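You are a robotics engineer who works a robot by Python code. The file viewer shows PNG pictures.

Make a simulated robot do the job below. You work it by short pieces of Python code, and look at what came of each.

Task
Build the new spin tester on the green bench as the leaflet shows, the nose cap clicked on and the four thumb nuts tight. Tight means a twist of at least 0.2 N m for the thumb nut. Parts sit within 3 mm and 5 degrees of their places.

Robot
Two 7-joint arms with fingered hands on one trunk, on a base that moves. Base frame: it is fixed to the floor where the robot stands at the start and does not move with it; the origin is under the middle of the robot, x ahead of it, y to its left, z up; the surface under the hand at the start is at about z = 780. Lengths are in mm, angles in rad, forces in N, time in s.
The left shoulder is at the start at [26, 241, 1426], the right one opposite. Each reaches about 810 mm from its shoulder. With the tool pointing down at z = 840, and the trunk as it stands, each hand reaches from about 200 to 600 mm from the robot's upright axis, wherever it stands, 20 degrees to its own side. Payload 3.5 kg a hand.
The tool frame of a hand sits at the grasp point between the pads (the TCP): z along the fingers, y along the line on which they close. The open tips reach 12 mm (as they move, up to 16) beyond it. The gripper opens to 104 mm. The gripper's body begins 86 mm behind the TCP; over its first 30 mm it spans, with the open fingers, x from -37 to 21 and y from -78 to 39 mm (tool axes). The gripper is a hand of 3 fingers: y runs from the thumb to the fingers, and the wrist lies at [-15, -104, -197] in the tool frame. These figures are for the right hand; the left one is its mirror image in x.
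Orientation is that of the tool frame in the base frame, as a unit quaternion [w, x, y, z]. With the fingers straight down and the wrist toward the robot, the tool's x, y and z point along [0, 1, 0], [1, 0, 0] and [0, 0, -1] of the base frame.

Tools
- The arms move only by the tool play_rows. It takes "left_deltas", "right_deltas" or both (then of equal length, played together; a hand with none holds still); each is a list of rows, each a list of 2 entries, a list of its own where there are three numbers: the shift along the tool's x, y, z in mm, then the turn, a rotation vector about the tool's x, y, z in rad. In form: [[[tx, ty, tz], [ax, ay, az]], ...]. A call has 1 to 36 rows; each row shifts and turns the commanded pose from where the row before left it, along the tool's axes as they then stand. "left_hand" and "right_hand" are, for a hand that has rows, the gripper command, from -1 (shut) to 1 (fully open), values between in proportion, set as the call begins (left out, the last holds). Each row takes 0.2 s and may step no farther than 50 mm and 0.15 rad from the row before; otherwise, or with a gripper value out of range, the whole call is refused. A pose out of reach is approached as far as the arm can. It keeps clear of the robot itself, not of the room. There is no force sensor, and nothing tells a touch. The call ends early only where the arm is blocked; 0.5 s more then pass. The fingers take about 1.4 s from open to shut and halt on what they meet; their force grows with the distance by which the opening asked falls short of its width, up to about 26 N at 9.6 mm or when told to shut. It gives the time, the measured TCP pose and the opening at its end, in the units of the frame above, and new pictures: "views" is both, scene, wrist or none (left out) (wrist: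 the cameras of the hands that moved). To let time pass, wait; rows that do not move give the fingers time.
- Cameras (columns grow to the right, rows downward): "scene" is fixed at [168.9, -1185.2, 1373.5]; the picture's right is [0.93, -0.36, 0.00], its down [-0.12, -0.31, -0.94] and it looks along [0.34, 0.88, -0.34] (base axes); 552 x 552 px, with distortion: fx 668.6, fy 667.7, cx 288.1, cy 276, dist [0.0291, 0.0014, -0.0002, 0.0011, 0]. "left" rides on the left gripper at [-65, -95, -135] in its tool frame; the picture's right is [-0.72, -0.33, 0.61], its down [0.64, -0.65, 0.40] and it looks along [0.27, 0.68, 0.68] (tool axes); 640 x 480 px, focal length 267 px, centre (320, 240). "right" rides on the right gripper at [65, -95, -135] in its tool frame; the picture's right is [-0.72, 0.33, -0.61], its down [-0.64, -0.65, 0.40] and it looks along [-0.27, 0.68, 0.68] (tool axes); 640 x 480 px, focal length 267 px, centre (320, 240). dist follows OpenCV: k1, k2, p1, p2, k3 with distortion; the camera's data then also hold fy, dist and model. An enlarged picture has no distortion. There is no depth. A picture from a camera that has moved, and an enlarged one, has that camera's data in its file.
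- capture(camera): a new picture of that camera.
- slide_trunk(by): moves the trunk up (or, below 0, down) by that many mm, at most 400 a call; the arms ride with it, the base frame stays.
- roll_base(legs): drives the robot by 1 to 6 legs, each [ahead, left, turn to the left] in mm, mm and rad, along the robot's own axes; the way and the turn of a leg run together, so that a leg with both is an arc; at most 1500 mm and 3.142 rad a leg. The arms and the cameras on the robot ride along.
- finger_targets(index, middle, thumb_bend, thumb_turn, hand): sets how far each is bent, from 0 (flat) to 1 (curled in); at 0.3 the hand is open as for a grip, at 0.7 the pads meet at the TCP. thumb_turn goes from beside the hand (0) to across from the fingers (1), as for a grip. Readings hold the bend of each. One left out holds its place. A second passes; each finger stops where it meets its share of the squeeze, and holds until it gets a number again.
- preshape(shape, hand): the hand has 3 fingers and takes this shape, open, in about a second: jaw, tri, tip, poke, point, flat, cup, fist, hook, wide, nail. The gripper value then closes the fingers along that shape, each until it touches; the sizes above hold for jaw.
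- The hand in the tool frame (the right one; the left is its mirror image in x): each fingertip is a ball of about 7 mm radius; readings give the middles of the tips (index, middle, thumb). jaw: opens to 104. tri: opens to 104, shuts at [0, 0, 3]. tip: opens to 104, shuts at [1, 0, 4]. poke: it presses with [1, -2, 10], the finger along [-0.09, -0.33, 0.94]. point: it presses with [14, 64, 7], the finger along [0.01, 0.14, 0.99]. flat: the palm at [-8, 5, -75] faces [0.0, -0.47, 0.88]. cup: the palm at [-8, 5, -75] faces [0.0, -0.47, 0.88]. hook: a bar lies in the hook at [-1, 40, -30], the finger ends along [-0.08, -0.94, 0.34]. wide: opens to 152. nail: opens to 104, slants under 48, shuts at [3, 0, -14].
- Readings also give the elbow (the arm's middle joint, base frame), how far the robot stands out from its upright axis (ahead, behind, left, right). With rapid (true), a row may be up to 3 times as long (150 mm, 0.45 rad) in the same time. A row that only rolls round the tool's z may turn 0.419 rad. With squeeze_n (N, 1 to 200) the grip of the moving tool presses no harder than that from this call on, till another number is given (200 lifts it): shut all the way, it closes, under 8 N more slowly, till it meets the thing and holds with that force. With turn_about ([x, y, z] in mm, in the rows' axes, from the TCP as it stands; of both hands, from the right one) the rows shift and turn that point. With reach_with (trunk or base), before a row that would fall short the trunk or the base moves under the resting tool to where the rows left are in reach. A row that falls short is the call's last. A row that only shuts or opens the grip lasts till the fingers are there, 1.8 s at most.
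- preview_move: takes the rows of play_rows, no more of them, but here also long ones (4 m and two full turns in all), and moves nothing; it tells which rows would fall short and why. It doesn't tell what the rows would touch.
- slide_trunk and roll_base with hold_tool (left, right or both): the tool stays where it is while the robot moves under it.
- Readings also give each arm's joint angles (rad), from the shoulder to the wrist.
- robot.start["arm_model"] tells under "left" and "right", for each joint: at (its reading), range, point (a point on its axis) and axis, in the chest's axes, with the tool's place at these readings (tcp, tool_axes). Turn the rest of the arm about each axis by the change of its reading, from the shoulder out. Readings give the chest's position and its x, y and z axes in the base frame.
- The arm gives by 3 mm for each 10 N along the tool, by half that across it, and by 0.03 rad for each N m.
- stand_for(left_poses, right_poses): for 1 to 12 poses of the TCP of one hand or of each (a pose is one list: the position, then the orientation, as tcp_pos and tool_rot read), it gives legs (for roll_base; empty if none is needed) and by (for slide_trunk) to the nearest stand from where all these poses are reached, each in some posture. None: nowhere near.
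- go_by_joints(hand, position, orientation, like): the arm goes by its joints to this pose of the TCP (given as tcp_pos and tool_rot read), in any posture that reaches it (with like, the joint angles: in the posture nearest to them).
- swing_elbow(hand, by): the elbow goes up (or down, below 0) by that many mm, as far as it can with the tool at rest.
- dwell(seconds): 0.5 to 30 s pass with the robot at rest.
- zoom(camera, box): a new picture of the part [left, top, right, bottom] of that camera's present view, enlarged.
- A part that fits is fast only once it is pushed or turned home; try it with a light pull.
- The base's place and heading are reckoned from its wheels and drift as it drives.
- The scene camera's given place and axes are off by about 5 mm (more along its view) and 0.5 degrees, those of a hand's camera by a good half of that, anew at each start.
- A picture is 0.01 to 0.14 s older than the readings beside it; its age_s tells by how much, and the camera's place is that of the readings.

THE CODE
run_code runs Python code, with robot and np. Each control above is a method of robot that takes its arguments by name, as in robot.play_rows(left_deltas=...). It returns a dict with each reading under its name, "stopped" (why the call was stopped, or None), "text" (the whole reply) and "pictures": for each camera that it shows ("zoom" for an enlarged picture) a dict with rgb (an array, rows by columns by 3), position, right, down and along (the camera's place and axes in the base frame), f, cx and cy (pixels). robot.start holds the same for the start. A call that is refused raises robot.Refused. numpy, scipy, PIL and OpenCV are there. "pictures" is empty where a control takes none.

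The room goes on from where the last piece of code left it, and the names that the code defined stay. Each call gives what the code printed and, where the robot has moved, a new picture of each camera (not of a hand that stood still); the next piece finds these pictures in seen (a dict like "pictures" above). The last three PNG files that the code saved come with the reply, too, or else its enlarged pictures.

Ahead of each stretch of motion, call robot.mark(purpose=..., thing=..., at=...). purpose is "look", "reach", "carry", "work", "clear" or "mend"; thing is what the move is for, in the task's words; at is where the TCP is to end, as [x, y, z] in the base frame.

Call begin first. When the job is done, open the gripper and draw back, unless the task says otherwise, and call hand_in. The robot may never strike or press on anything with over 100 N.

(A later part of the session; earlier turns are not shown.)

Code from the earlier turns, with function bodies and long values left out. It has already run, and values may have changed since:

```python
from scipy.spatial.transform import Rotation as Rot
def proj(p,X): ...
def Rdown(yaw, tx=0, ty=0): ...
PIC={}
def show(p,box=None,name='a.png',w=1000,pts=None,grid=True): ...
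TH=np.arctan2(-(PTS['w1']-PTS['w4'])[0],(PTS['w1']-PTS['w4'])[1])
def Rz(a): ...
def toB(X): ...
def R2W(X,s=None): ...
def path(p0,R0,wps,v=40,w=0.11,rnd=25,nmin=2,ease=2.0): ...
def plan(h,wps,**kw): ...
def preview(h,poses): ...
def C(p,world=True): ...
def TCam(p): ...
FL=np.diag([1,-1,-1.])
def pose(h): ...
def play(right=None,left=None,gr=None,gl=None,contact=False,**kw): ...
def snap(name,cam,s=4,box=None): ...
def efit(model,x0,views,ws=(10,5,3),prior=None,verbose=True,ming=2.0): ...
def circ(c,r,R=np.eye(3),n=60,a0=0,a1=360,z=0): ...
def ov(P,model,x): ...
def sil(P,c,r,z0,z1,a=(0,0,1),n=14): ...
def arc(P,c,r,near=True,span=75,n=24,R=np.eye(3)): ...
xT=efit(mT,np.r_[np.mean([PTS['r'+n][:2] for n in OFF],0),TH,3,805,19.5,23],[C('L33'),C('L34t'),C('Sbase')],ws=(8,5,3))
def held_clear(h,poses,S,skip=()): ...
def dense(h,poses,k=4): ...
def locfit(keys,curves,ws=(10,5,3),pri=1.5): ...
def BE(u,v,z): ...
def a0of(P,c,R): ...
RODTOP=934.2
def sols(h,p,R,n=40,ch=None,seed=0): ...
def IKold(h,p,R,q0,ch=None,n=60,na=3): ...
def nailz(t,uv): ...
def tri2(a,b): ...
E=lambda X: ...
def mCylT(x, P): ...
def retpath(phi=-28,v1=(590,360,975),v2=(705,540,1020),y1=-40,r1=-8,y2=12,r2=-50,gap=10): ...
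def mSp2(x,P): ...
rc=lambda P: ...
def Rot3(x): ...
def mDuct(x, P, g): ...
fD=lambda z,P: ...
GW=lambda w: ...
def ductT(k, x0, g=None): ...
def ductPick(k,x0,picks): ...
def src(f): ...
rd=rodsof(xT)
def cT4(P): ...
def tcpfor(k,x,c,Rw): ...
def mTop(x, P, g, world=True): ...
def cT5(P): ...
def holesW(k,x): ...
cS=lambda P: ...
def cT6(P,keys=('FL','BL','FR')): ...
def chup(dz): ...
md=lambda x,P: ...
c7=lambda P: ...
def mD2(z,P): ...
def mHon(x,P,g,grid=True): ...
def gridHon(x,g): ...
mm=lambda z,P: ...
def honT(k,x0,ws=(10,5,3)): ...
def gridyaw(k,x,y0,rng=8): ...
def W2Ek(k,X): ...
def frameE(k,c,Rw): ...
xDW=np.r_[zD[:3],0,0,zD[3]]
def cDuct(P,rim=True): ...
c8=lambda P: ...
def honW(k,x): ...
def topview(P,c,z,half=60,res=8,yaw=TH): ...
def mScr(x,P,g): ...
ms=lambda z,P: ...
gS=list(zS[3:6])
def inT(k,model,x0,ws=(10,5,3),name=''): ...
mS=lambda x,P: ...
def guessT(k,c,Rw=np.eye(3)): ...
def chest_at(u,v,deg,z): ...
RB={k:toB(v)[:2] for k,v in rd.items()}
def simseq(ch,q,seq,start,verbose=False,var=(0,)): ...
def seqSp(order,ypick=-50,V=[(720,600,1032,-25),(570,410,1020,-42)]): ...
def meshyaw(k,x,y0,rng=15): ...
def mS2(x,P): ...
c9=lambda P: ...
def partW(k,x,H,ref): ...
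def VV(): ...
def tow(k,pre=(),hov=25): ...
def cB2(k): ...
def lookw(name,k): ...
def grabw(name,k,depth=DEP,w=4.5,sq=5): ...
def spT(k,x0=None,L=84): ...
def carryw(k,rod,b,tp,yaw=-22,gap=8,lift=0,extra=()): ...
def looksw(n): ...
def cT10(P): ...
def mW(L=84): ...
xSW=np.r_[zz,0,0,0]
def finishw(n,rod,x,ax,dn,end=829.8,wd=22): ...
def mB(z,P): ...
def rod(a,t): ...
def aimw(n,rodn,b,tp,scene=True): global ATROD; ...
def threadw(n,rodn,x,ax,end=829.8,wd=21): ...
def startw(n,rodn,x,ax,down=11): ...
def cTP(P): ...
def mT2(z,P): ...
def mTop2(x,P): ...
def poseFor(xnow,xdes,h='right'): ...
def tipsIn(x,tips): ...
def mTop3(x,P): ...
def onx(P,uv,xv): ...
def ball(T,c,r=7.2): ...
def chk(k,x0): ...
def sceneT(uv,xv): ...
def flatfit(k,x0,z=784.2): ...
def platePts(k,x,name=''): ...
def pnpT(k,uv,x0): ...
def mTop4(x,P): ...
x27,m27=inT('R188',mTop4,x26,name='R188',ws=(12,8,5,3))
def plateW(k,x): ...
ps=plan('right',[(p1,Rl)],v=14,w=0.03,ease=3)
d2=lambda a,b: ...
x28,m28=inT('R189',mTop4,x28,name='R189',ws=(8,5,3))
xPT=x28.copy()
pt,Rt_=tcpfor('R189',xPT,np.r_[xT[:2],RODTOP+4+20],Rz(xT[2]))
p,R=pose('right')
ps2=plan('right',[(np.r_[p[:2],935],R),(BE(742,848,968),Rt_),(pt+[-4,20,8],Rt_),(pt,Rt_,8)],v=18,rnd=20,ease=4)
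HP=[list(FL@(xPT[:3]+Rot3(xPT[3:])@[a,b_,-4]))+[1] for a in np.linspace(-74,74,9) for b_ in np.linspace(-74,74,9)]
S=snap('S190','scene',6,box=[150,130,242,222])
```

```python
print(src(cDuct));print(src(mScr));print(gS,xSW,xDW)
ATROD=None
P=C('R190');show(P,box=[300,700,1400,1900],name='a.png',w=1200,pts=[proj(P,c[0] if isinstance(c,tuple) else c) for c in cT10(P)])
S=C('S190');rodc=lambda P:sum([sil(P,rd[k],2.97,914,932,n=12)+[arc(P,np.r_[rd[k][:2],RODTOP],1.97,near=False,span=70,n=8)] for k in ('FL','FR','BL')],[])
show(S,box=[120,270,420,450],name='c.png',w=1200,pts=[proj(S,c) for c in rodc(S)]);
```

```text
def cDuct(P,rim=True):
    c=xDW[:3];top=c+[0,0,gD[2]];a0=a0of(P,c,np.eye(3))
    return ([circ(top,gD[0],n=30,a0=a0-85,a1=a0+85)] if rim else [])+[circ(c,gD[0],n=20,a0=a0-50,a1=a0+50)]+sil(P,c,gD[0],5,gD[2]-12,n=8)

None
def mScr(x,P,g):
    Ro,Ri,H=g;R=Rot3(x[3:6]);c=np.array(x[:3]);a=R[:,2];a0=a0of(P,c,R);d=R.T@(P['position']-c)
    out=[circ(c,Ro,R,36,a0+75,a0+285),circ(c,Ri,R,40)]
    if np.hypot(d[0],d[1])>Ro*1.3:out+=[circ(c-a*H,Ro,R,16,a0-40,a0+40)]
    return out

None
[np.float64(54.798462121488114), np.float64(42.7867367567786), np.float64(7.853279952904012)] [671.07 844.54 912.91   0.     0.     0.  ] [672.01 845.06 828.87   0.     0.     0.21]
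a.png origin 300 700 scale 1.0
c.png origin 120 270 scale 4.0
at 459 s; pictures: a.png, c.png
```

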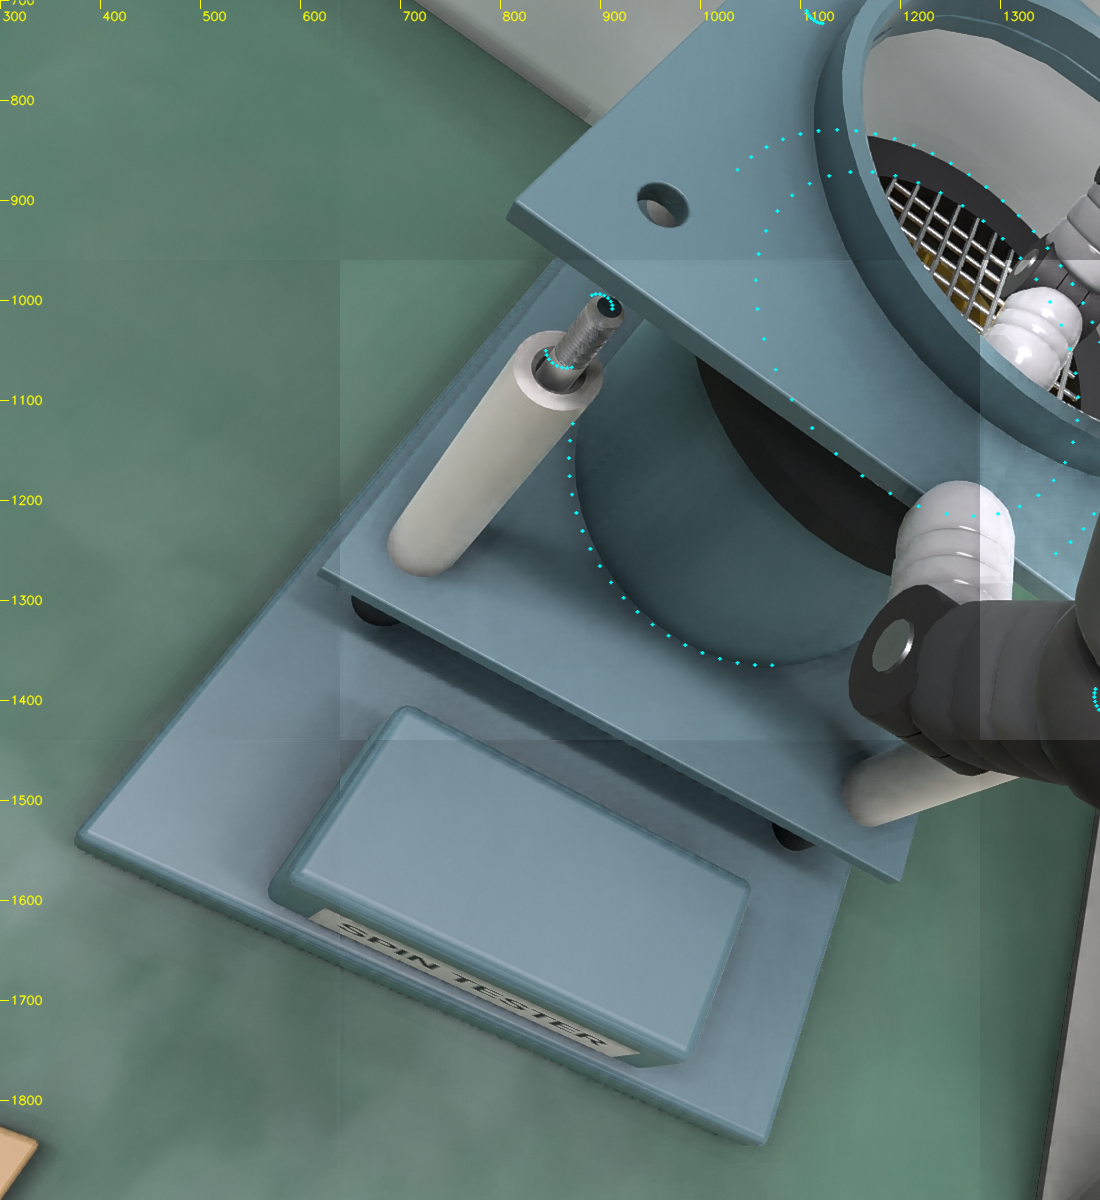

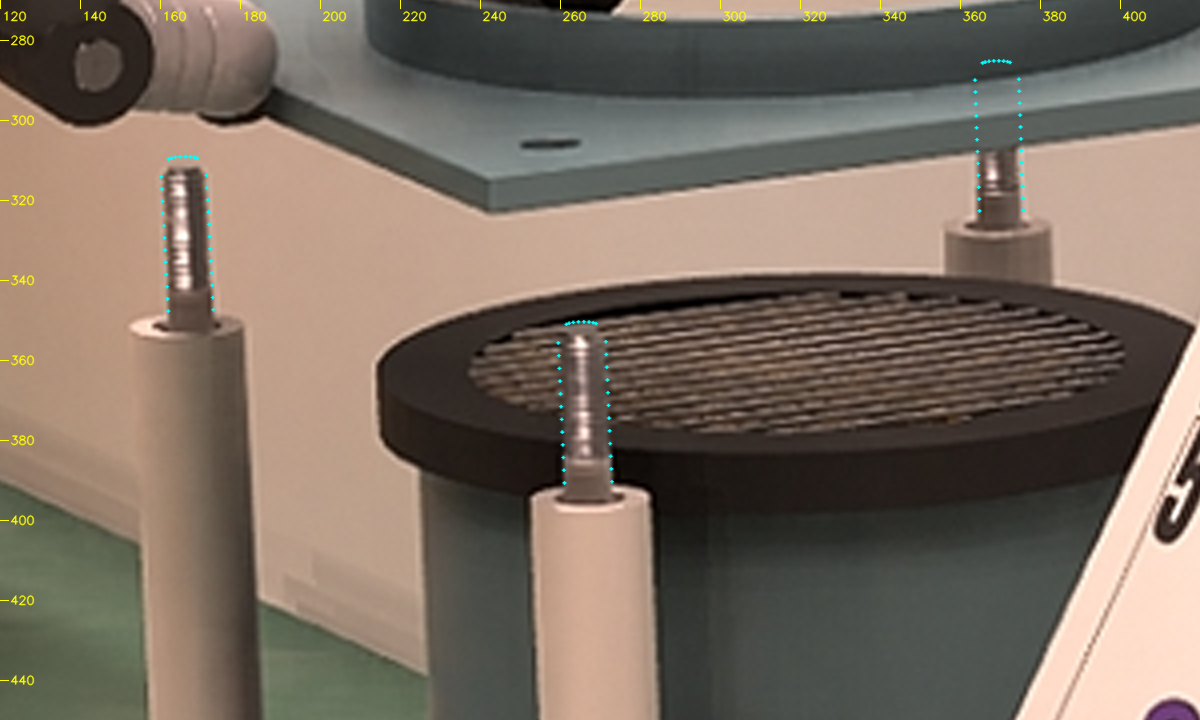

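```python
def cT11(P):
    c=rd['FL'];out=sil(P,c,2.97,914,931,n=14)+[arc(P,np.r_[c[:2],918.3],2.97,span=55,n=8)]
    if ATROD!='FL':out+=[circ(np.r_[c[:2],RODTOP],1.97,n=16)]
    out+=[cDuct(P,rim=False)[0]]
    a0=a0of(P,xSW[:3],np.eye(3))
    out+=[circ(xSW[:3],gS[0],np.eye(3),14,TH*180/np.pi-25,TH*180/np.pi+25),circ(xSW[:3],gS[1],np.eye(3),14,TH*180/np.pi-20,TH*180/np.pi+20)]
    return out
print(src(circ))
P=C('R190');show(P,box=[700,700,1500,1500],name='a.png',w=1000,pts=[proj(P,c) for c in cT11(P)])
locfit(['R190'],cT11,ws=(12,8,4,2.5));P=C('R190')
show(P,box=[700,700,1500,1500],name='b.png',w=1200,pts=[proj(P,c) for c in cT11(P)+cT10(P)])
def scene2(k,curves,ws=(4,2.5)):
    S=C(k);S0=dict(S)
    e=efit(lambda e,P:[c+e[0]*S0['right']+e[1]*S0['down'] for c in curves(P)],np.array([0,1.2]),[S],ws=ws,prior=[3,1],verbose=False);S['position']=S['position']-e[0]*S['right']-e[1]*S['down'];print('scene shift',e.round(2));return S
def cS2(P):
    out=sil(P,rd['FL'],2.97,914,931,n=12)+sil(P,rd['FR'],2.97,914,931,n=12)+sil(P,rd['BL'],2.97,914,921,n=6)+[arc(P,np.r_[rd['FL'][:2],RODTOP],1.97,near=False,span=70,n=8)]
    return out+[mScr(xSW,P,gS)[0]]
S=scene2('S190',cS2);show(S,box=[120,220,470,450],name='c.png',w=1200,pts=[proj(S,c) for c in cS2(S)]);
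```

```text
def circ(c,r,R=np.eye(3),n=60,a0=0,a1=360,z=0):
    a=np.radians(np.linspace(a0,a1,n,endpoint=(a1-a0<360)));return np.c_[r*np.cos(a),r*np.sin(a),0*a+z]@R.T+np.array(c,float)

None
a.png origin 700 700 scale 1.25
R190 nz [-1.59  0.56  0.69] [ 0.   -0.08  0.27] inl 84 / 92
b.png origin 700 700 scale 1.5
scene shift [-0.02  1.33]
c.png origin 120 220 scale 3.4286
at 459 s; pictures: a.png, b.png, c.png
```

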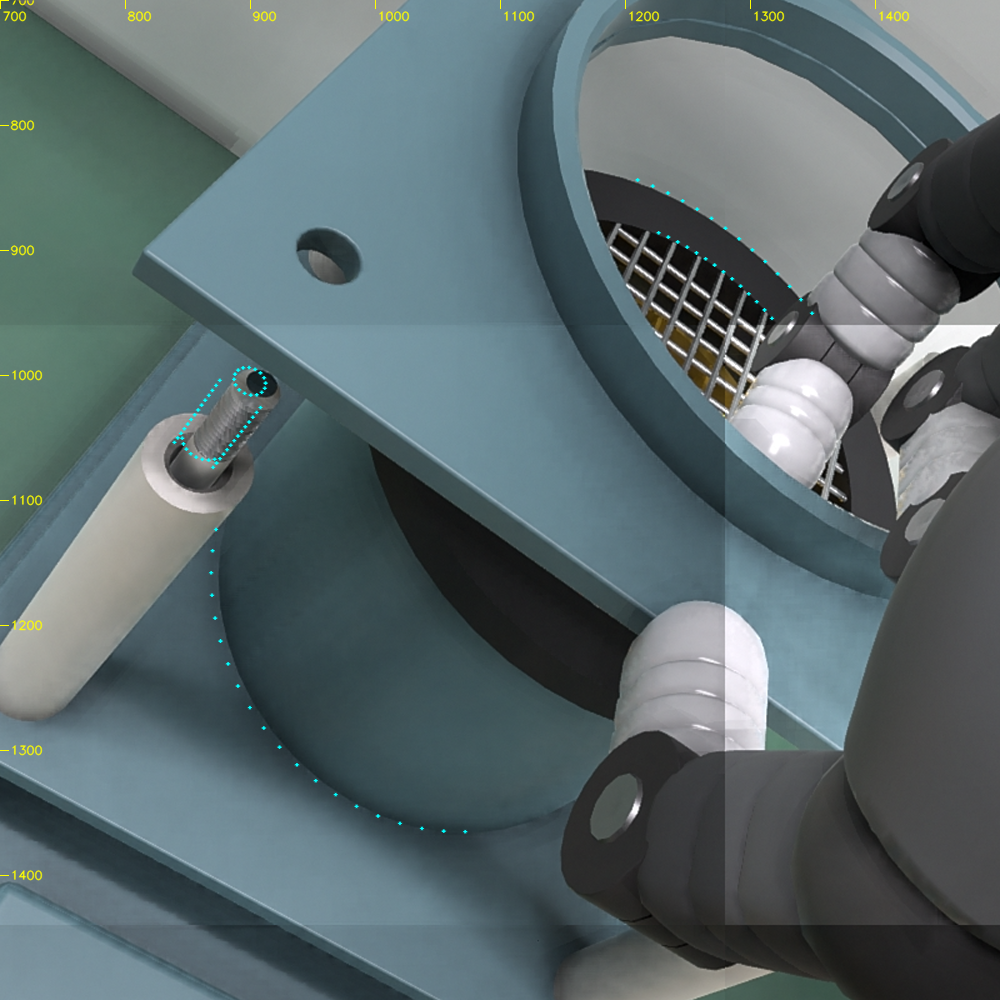

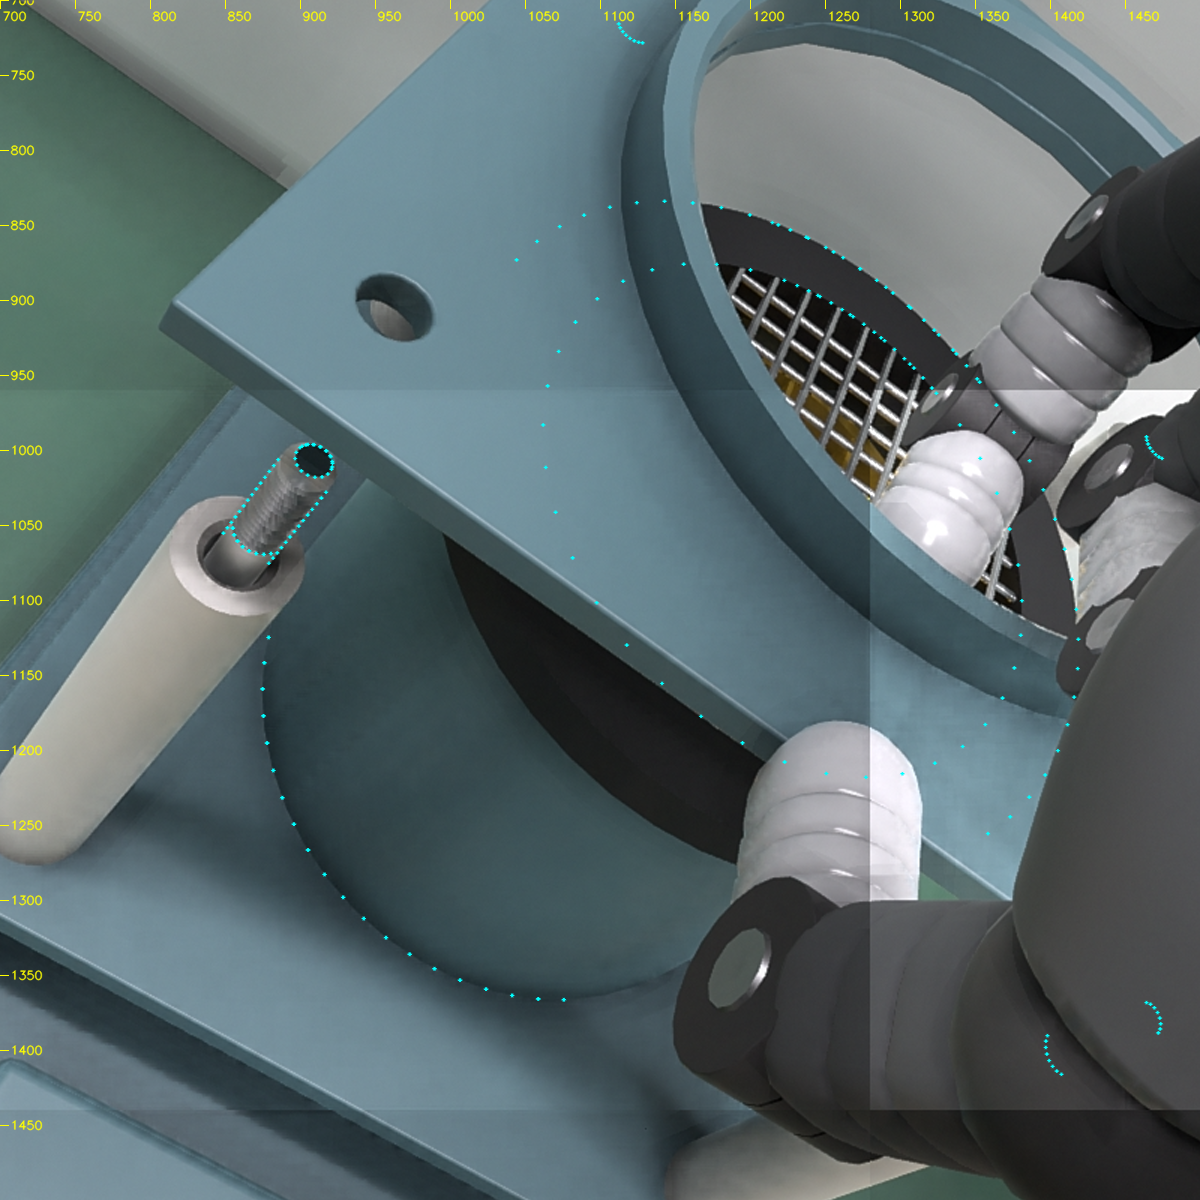

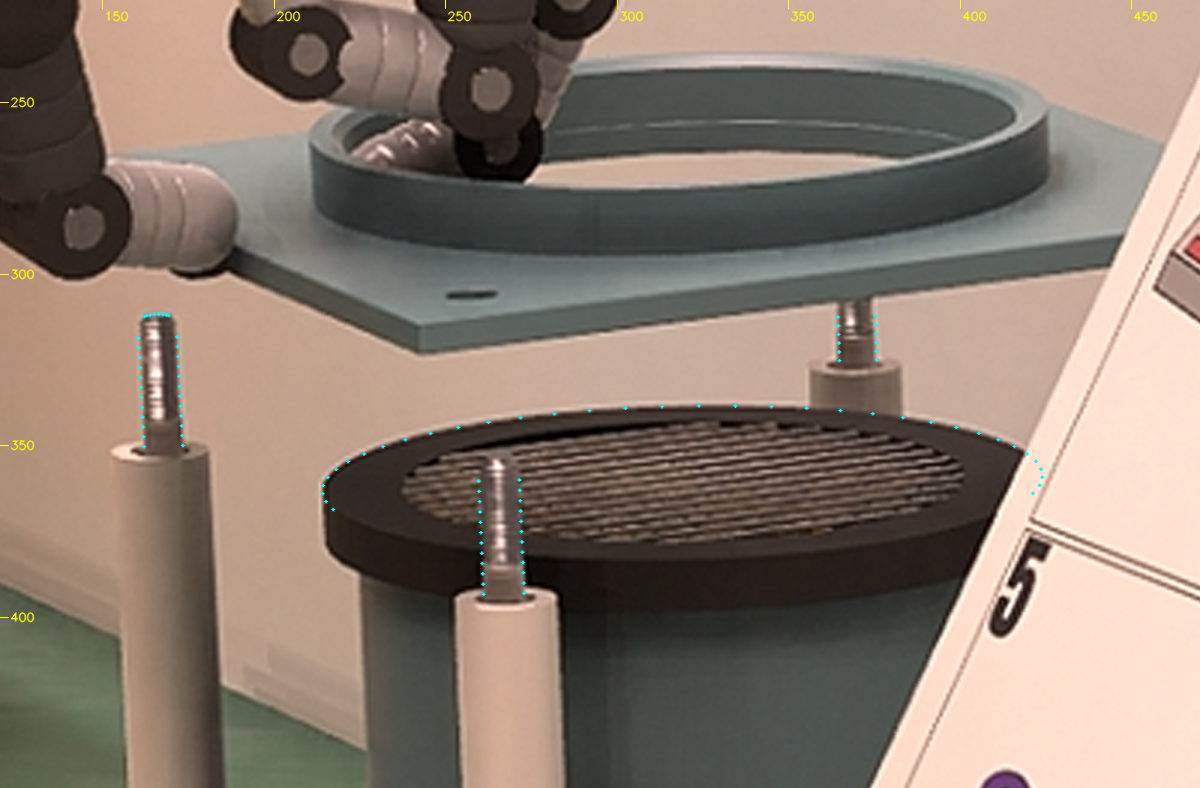

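```python
GP=np.array([74.3,56,10.1,4.0])
def mTop5(x,P):
    R_=Rot3(x[3:6]);c=np.array(x[:3]);a=R_[:,2];a0=a0of(P,c,R_);hw,Ro,H,t=(x[6:10] if len(x)>6 else GP)
    L=lambda a_,b_,n:np.linspace(c+R_@np.array(a_,float),c+R_@np.array(b_,float),n)
    if P['cam']=='scene':
        out=[L((-72,-hw,-t),(45,-hw,-t),30),L((-72,-hw,0),(45,-hw,0),30),L((-hw,-72,-t),(-hw,-15,-t),16),L((-hw,-72,0),(-hw,-15,0),16),L((hw,-12,0),(hw,28,0),8),L((-55,hw,0),(-40,hw,0),5)]
        out+=[circ(c+a*H,Ro,R_,30,a0-75,a0+75),circ(c,Ro,R_,30,a0-75,a0+75),circ(c+a*H,Ro,R_,16,a0+100,a0+190),circ(c+R_@[-60,-60,0],3.8,R_,12)]+sil(P,c,Ro,2,8,a=a,n=5)
        return out
    out=[circ(c+a*H,Ro,R_,48,-10,175),circ(c+a*H,52.66,R_,24,a0-70,a0+70),circ(c+a*(H-1.2),50.94,R_,24,-5,70),circ(c,Ro,R_,20,a0-45,a0+45)]
    for sx,sy in ((1,1),(-1,1)):out.append(circ(c+R_@[60*sx,60*sy,0],3.8,R_,24))
    out+=[L((-72,hw,0),(72,hw,0),30),L((hw,72,0),(hw,30,0),12),L((-hw,72,-t),(-hw,14,-t),16),L((-hw,-66,-t),(-hw,-73,-t),5),L((-73,-hw,0),(-68,-hw,0),5)]
    return out
dd=lambda a,b:(a/.5078,b/.5078)
x29=pnpT('R190',{'hFL':dd(489,459),'hBL':dd(621,306),'cFL':dd(415,457),'cBL':dd(608,276),'bFL':dd(409,467),'cFR':dd(822,734)},x28)
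xw=plateW('R190',x29);P=C('R190')
xw1=efit(mTop5,xw,[P],ws=(8,5,3))
xw2=efit(mTop5,xw1,[P,S],ws=(8,5,3,2))
xw3=efit(mTop5,np.r_[xw2,GP],[P,S],ws=(3,2),prior=[50,50,50,1,1,1,.7,.4,.4,.3])
def holesOff(xw):
    R_=Rot3(xw[3:6])
    for n,hh in {'FL':(-60,60),'FR':(-60,-60),'BL':(60,60),'BR':(60,-60)}.items():
        h=toB(xw[:3]+R_@np.r_[hh,-4]);print('  ',n,(h[:2]-RB[n]).round(2),'above tip',(h[2]-RODTOP).round(2),end=';')
    print(' yaw',np.degrees(xw[5]-xT[2]).round(2))
for z in (xw1,xw2,xw3):holesOff(z)
show(P,box=[750,480,1650,1500],name='a.png',w=1200,pts=ov(P,mTop5,xw3));show(S,box=[120,200,470,400],name='c.png',w=1300,pts=ov(S,mTop5,xw3));
```

```text
pnp [ 3.8  64.27 -3.1 ] [  4.     7.64 -90.2 ] res [-4.2 -0.8  1.   0.6 -0.3  1.8 -1.8 -1.   4.4 -1.7  0.3  1. ]
fit [670.23 845.39 960.21  -0.01  -0.     0.17] inliers 123 of 232 rms 0.68
fit [672.92 845.72 958.43  -0.01  -0.02   0.17] inliers 234 of 435 rms 0.48
fit [673.15 845.81 958.35  -0.01  -0.02   0.17  74.91  55.92  10.04   4.69] inliers 327 of 435 rms 0.34
   FL [0.94 2.82] above tip 21.41;   FR [-4.27  2.98] above tip 22.2;   BL [ 0.78 -2.38] above tip 21.82;   BR [-4.43 -2.23] above tip 22.61; yaw -2.49
   FL [3.75 2.58] above tip 18.49;   FR [-1.58  2.75] above tip 20.1;   BL [ 3.57 -2.72] above tip 20.36;   BR [-1.75 -2.55] above tip 21.97; yaw -2.54
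   FL [4.02 2.62] above tip 18.28;   FR [-1.34  2.79] above tip 20.08;   BL [ 3.84 -2.71] above tip 20.22;   BR [-1.52 -2.54] above tip 22.01; yaw -2.55
a.png origin 750 480 scale 1.1765
c.png origin 120 200 scale 3.7143
at 459 s; pictures: a.png, c.png
```

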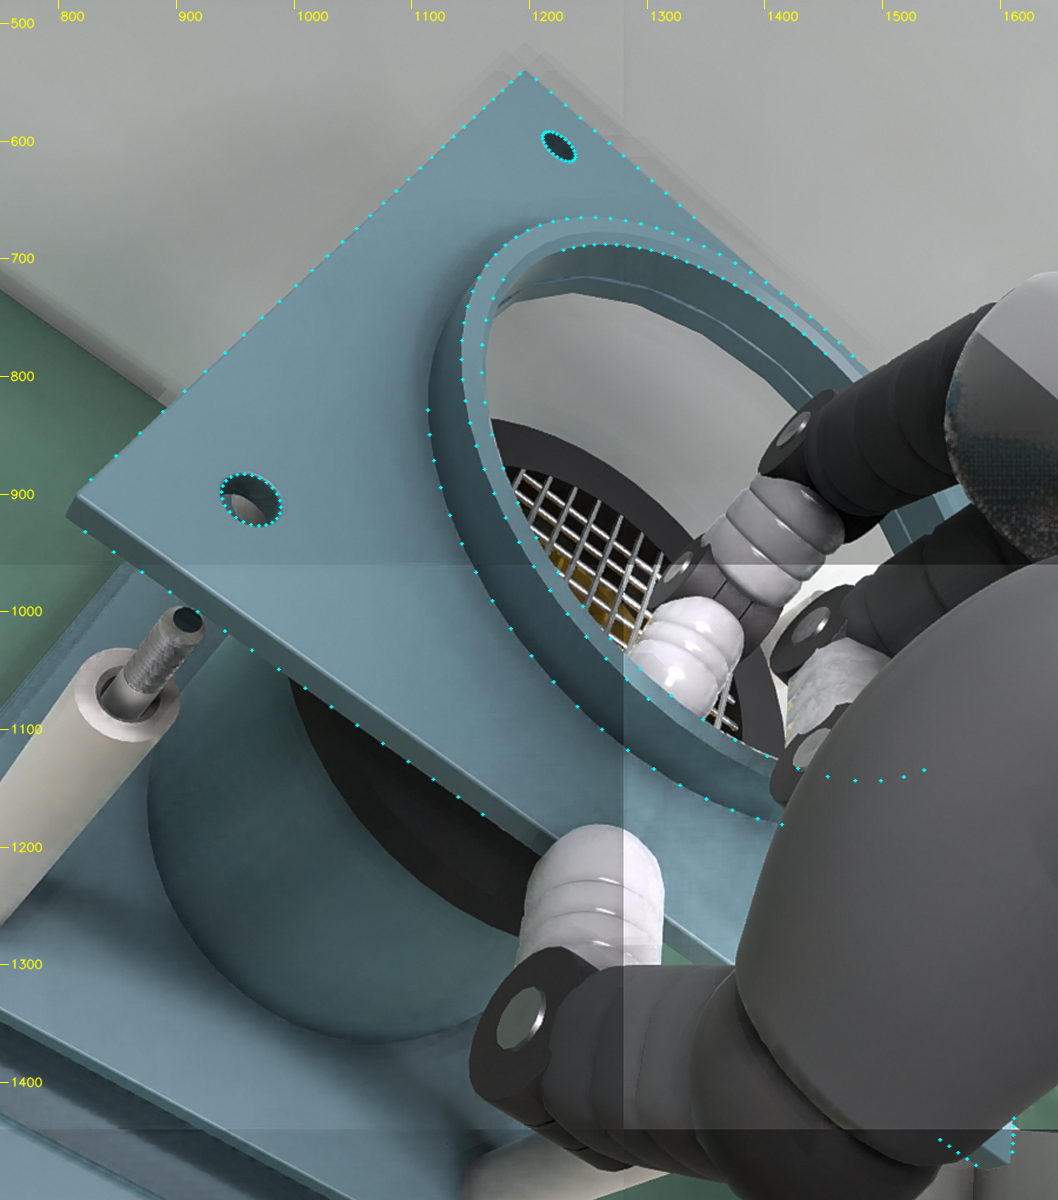

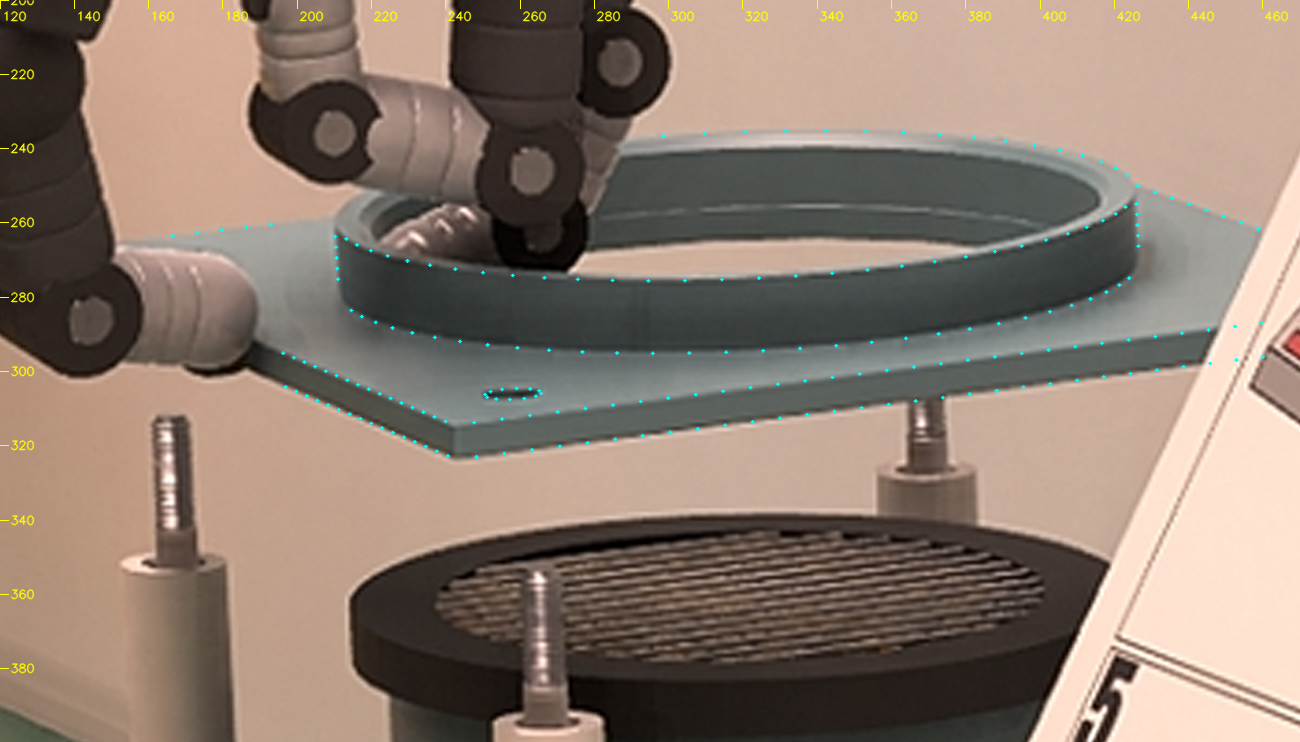

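```python
GP=np.array([74.95,55.95,10.05,4.75])
def moveplate(k,xw,gap):
    xi=guessT(k,xw[:3],Rot3(xw[3:6]));print('in tool',(FL@xi[:3]).round(2),np.degrees(xi[3:]).round(2))
    return (xi,)+tcpfor(k,xi,np.r_[xT[:2],RODTOP+GP[3]+gap],Rz(xT[2]))
xi,pt,Rt_=moveplate('R190',xw3,3.5)
p,R=pose('right');print((pt-p).round(2))
r=play(right=plan('right',[(pt+[0,0,5],Rt_,5),(pt,Rt_,3)],w=0.012,rnd=3,ease=2))
def measplate(n,xi):
    k='R%d'%n;ks='S%d'%n
    snap(k,'right');snap(ks,'scene',6,box=[150,130,242,222])
    locfit([k],cT11,ws=(12,8,4,2.5));P=C(k);S=scene2(ks,cS2)
    xw=efit(mTop5,plateW(k,xi),[P,S],ws=(14,8,5,3,2));holesOff(xw)
    show(P,box=[750,480,1650,1500],name='a.png',w=1200,pts=ov(P,mTop5,xw)+[proj(P,c) for c in cT11(P)]);show(S,box=[120,200,470,420],name='c.png',w=1300,pts=ov(S,mTop5,xw))
    return xw,P,S
def cT11(P):
    c=rd['FL'];out=sil(P,c,2.97,914,923,n=10)+[arc(P,np.r_[c[:2],918.3],2.97,span=55,n=8)]
    out+=[cDuct(P,rim=False)[0]]
    out+=[circ(xSW[:3],gS[0],np.eye(3),14,TH*180/np.pi-10,TH*180/np.pi+40),circ(xSW[:3],gS[1],np.eye(3),14,TH*180/np.pi-5,TH*180/np.pi+45)]
    return out
def cS2(P):
    return sil(P,rd['FR'],2.97,914,931,n=12)+sil(P,rd['FL'],7,880,908,n=8)+sil(P,rd['FR'],7,880,908,n=8)+[mScr(xSW,P,gS)[2]]
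S0=scene2('S190',lambda P:sil(P,rd['FL'],2.97,914,931,n=12)+sil(P,rd['FR'],2.97,914,931,n=12)+sil(P,rd['BL'],2.97,914,921,n=6)+[arc(P,np.r_[rd['FL'][:2],RODTOP],1.97,near=False,span=70,n=8),mScr(xSW,P,gS)[0]])
SPOS=S0['position'].copy()
def scene2(k,curves=None):
    S=C(k);S['position']=SPOS.copy();return S
xw,P,S=measplate(191,xi)
```

```text
in tool [ 2.95 62.1  -2.55] [  4.86   4.81 -90.14]
[ -0.79  -2.9  -14.94]
right meas-cmd [-0.2 -0.5  0.3] [-0.25 -0.23 -0.05]
right t 461.1 tcp [620.08 807.43 933.7 ] benchW [779.  675.3 933.7] yaw/tilt [-2.81 -4.87  4.69] w 14.9 q [0.291, 0.754, -0.232, 1.71, 0.342, -1.148, 0.81] elbowB [ 434.  482. 1092.] tips [[4.6, 14.5, -12.0], [-8.8, -2.1, -58.4], [4.2, -17.8, -13.6]]
scene shift [-0.02  1.33]
R191 nz [-1.91  1.36  0.13] [-0.01 -0.35 -0.02] inl 60 / 63
fit [671.99 844.54 943.17  -0.    -0.01   0.2 ] inliers 315 of 435 rms 0.39
   FL [0.74 0.  ] above tip 4.29;   FR [-1.1   0.03] above tip 4.87;   BL [ 0.71 -1.83] above tip 5.08;   BR [-1.13 -1.8 ] above tip 5.65; yaw -0.88
a.png origin 750 480 scale 1.1765
c.png origin 120 200 scale 3.7143
at 461 s; pictures: scene, right, a.png, c.png
```

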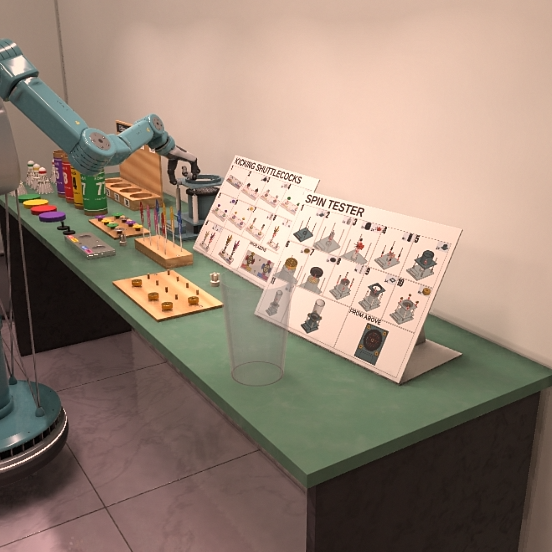

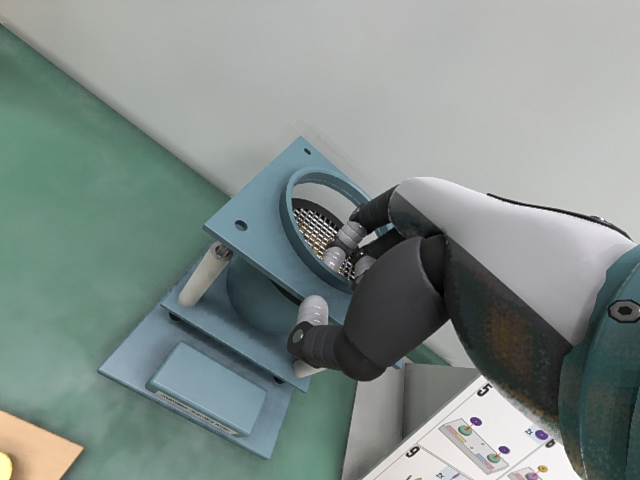

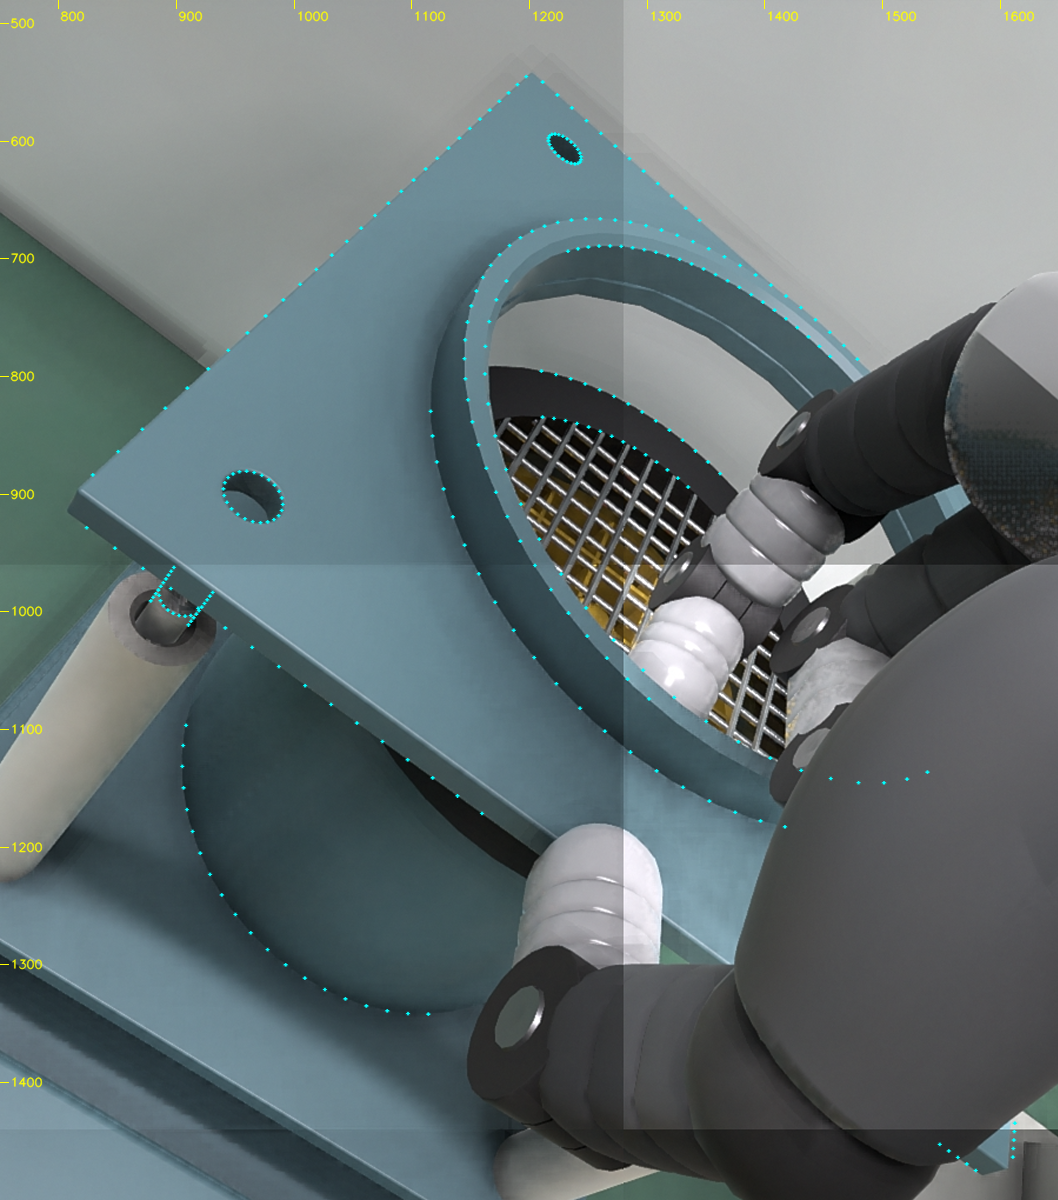

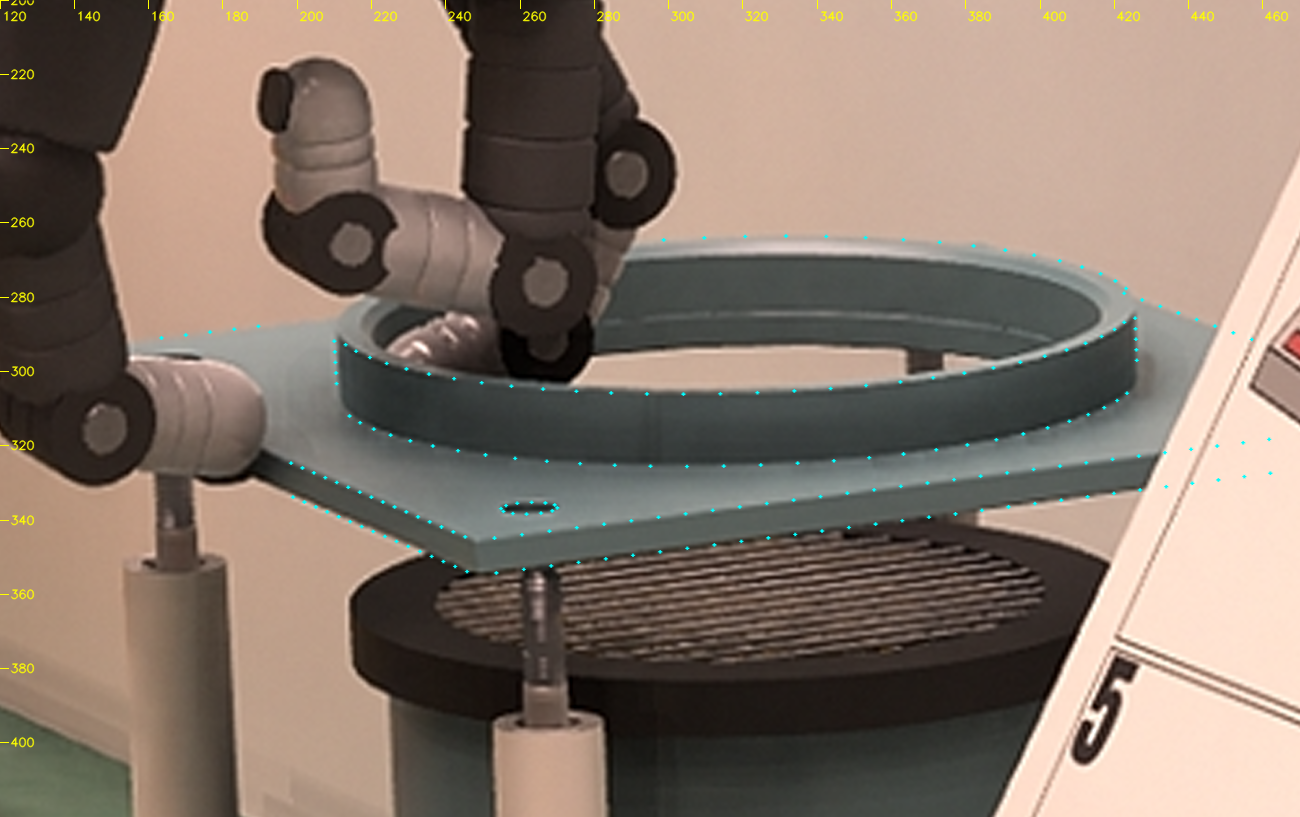

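```python
xi,pt,Rt_=moveplate('R191',xw,2.5)
p,R=pose('right');print((pt-p).round(2))
r=play(right=[(pt,Rt_),(pt,Rt_)]+path(pt,Rt_,[(pt-[0,0,8],Rt_,2.5)],ease=1))
xw,P,S=measplate(192,xi)
```

```text
in tool [ 2.45 61.98 -2.83] [  4.84   4.87 -90.7 ]
[ 0.19  0.02 -1.33]
right meas-cmd [ 0.2  0.4 -0.4] [-0.01 -0.15 -0.05]
right t 462.7 tcp [620.35 807.6  924.23] benchW [779.3 675.4 924.2] yaw/tilt [-1.98 -4.56  4.96] w 14.9 q [0.283, 0.75, -0.236, 1.686, 0.354, -1.11, 0.791] elbowB [ 430.  480. 1092.] tips [[4.7, 15.1, -13.1], [-8.8, -2.1, -58.4], [4.2, -17.8, -13.6]]
R192 nz [-0.09  1.2   1.96] [ 0.    0.27 -0.  ] inl 49 / 51
fit [672.58 845.16 935.15   0.01  -0.03   0.2 ] inliers 241 of 435 rms 0.54
   FL [1.23 0.19] above tip -4.65;   FR [0.02 0.21] above tip -4.68;   BL [ 1.17 -1.01] above tip -1.41;   BR [-0.04 -1.  ] above tip -1.44; yaw -0.58
a.png origin 750 480 scale 1.1765
c.png origin 120 200 scale 3.7143
at 463 s; pictures: scene, right, a.png, c.png
```

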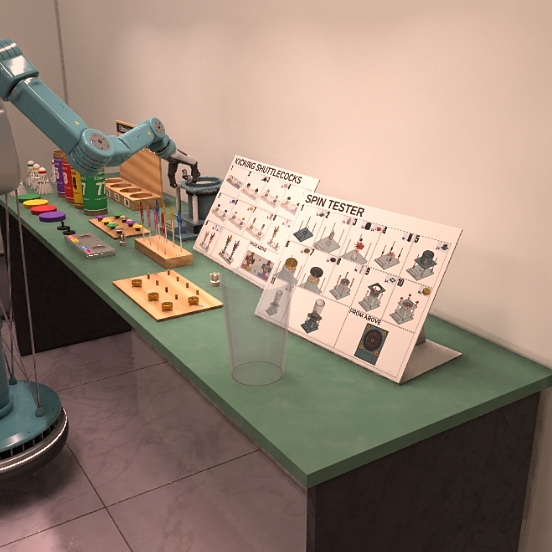

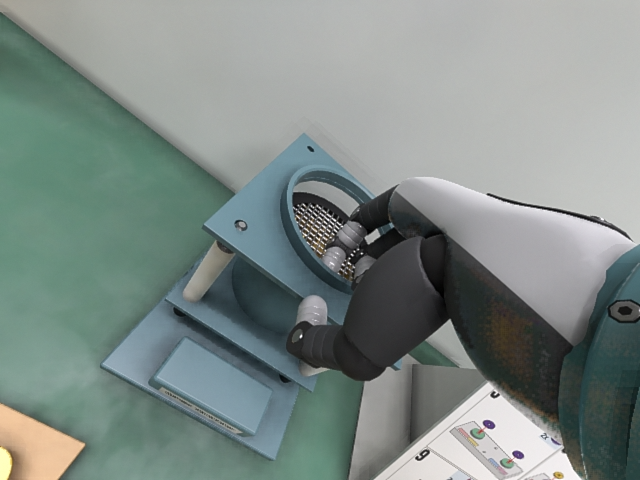

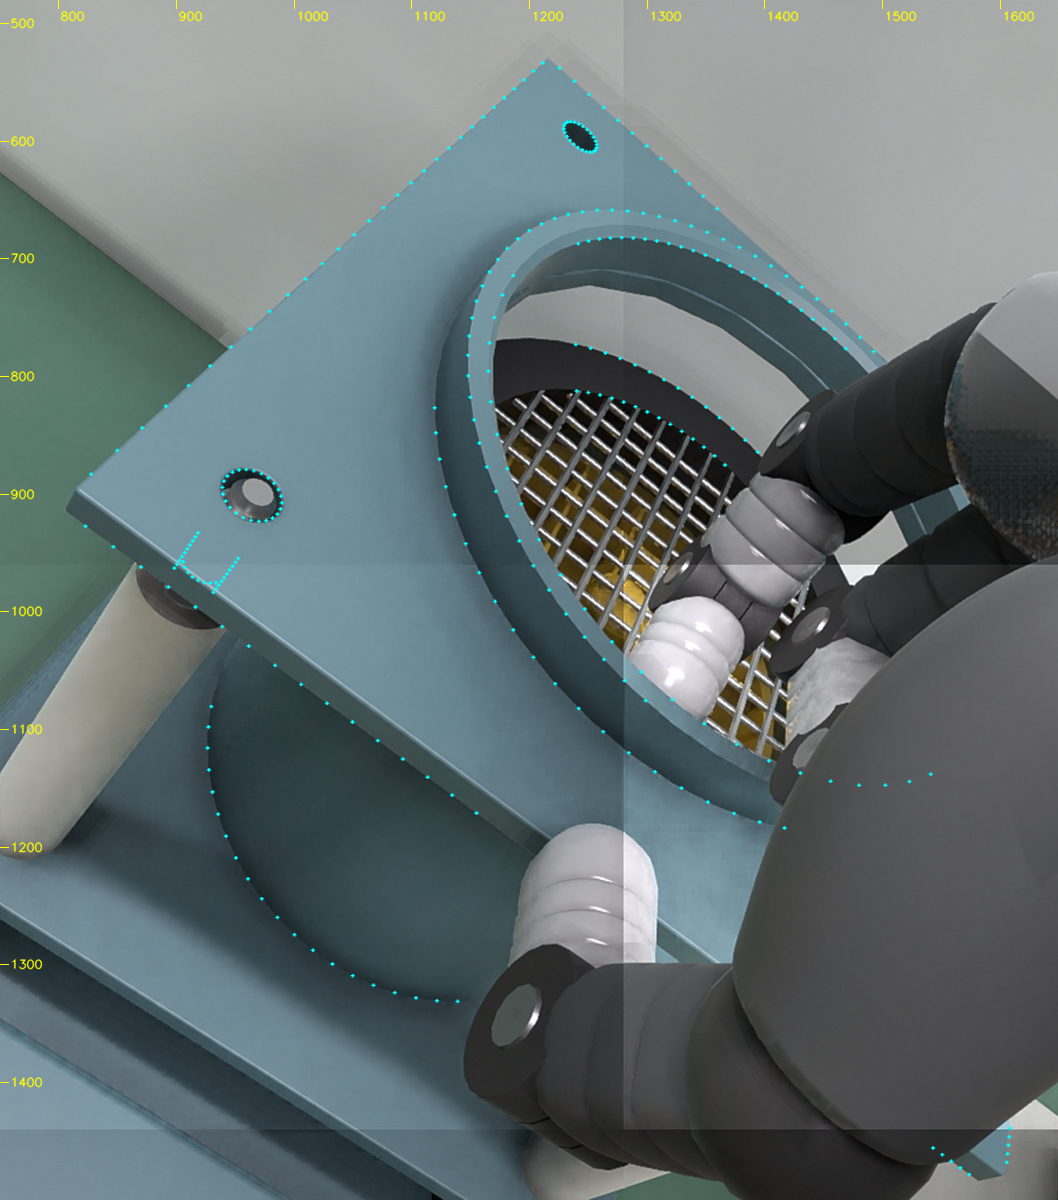

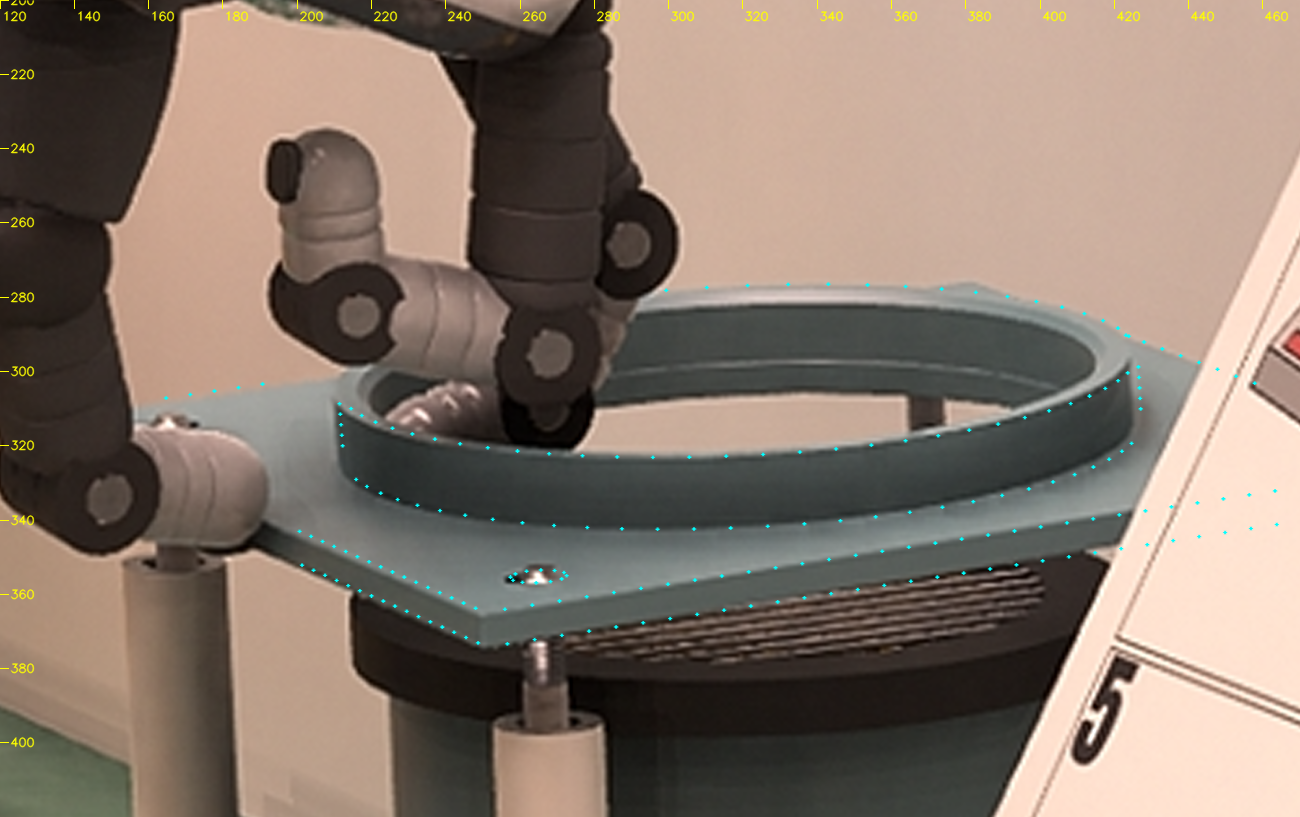

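```python
def cT12(P):
    c=rd['FL'];out=[circ(np.r_[c[:2],RODTOP],1.97,n=24)]
    out+=[cDuct(P,rim=False)[0]]
    out+=[circ(xSW[:3],gS[0],np.eye(3),14,TH*180/np.pi-15,TH*180/np.pi+50),circ(xSW[:3],gS[1],np.eye(3),14,TH*180/np.pi-5,TH*180/np.pi+55)]
    return out
locfit(['R192'],cT12,ws=(10,6,4,2.5));P=C('R192')
xw=efit(mTop5,xw,[P,S],ws=(8,5,3,2));holesOff(xw)
show(P,box=[750,480,1650,1500],name='a.png',w=1200,pts=ov(P,mTop5,xw)+[proj(P,c) for c in cT12(P)]);show(S,box=[120,200,470,420],name='c.png',w=1300,pts=ov(S,mTop5,xw))
Z=snap('R192z','right',6,box=[280,120,386,200]);Zc=C('R192z');show(Zc,box=[100,100,300,250],name='b.png',pts=[proj(Zc,circ(np.r_[rd['BL'][:2],RODTOP],1.97,n=24))]);
```

```text
R192 nz [-2.16  1.19  0.09] [ 0.   -0.32  0.  ] inl 66 / 67
fit [671.59 845.12 935.24   0.    -0.04   0.2 ] inliers 306 of 435 rms 0.4
   FL [0.28 0.32] above tip -5.24;   FR [-0.87  0.34] above tip -4.94;   BL [ 0.19 -0.82] above tip -0.97;   BR [-0.96 -0.81] above tip -0.67; yaw -0.55
a.png origin 750 480 scale 1.1765
c.png origin 120 200 scale 3.7143
b.png origin 100 100 scale 5.0
at 463 s; pictures: a.png, c.png, b.png
```

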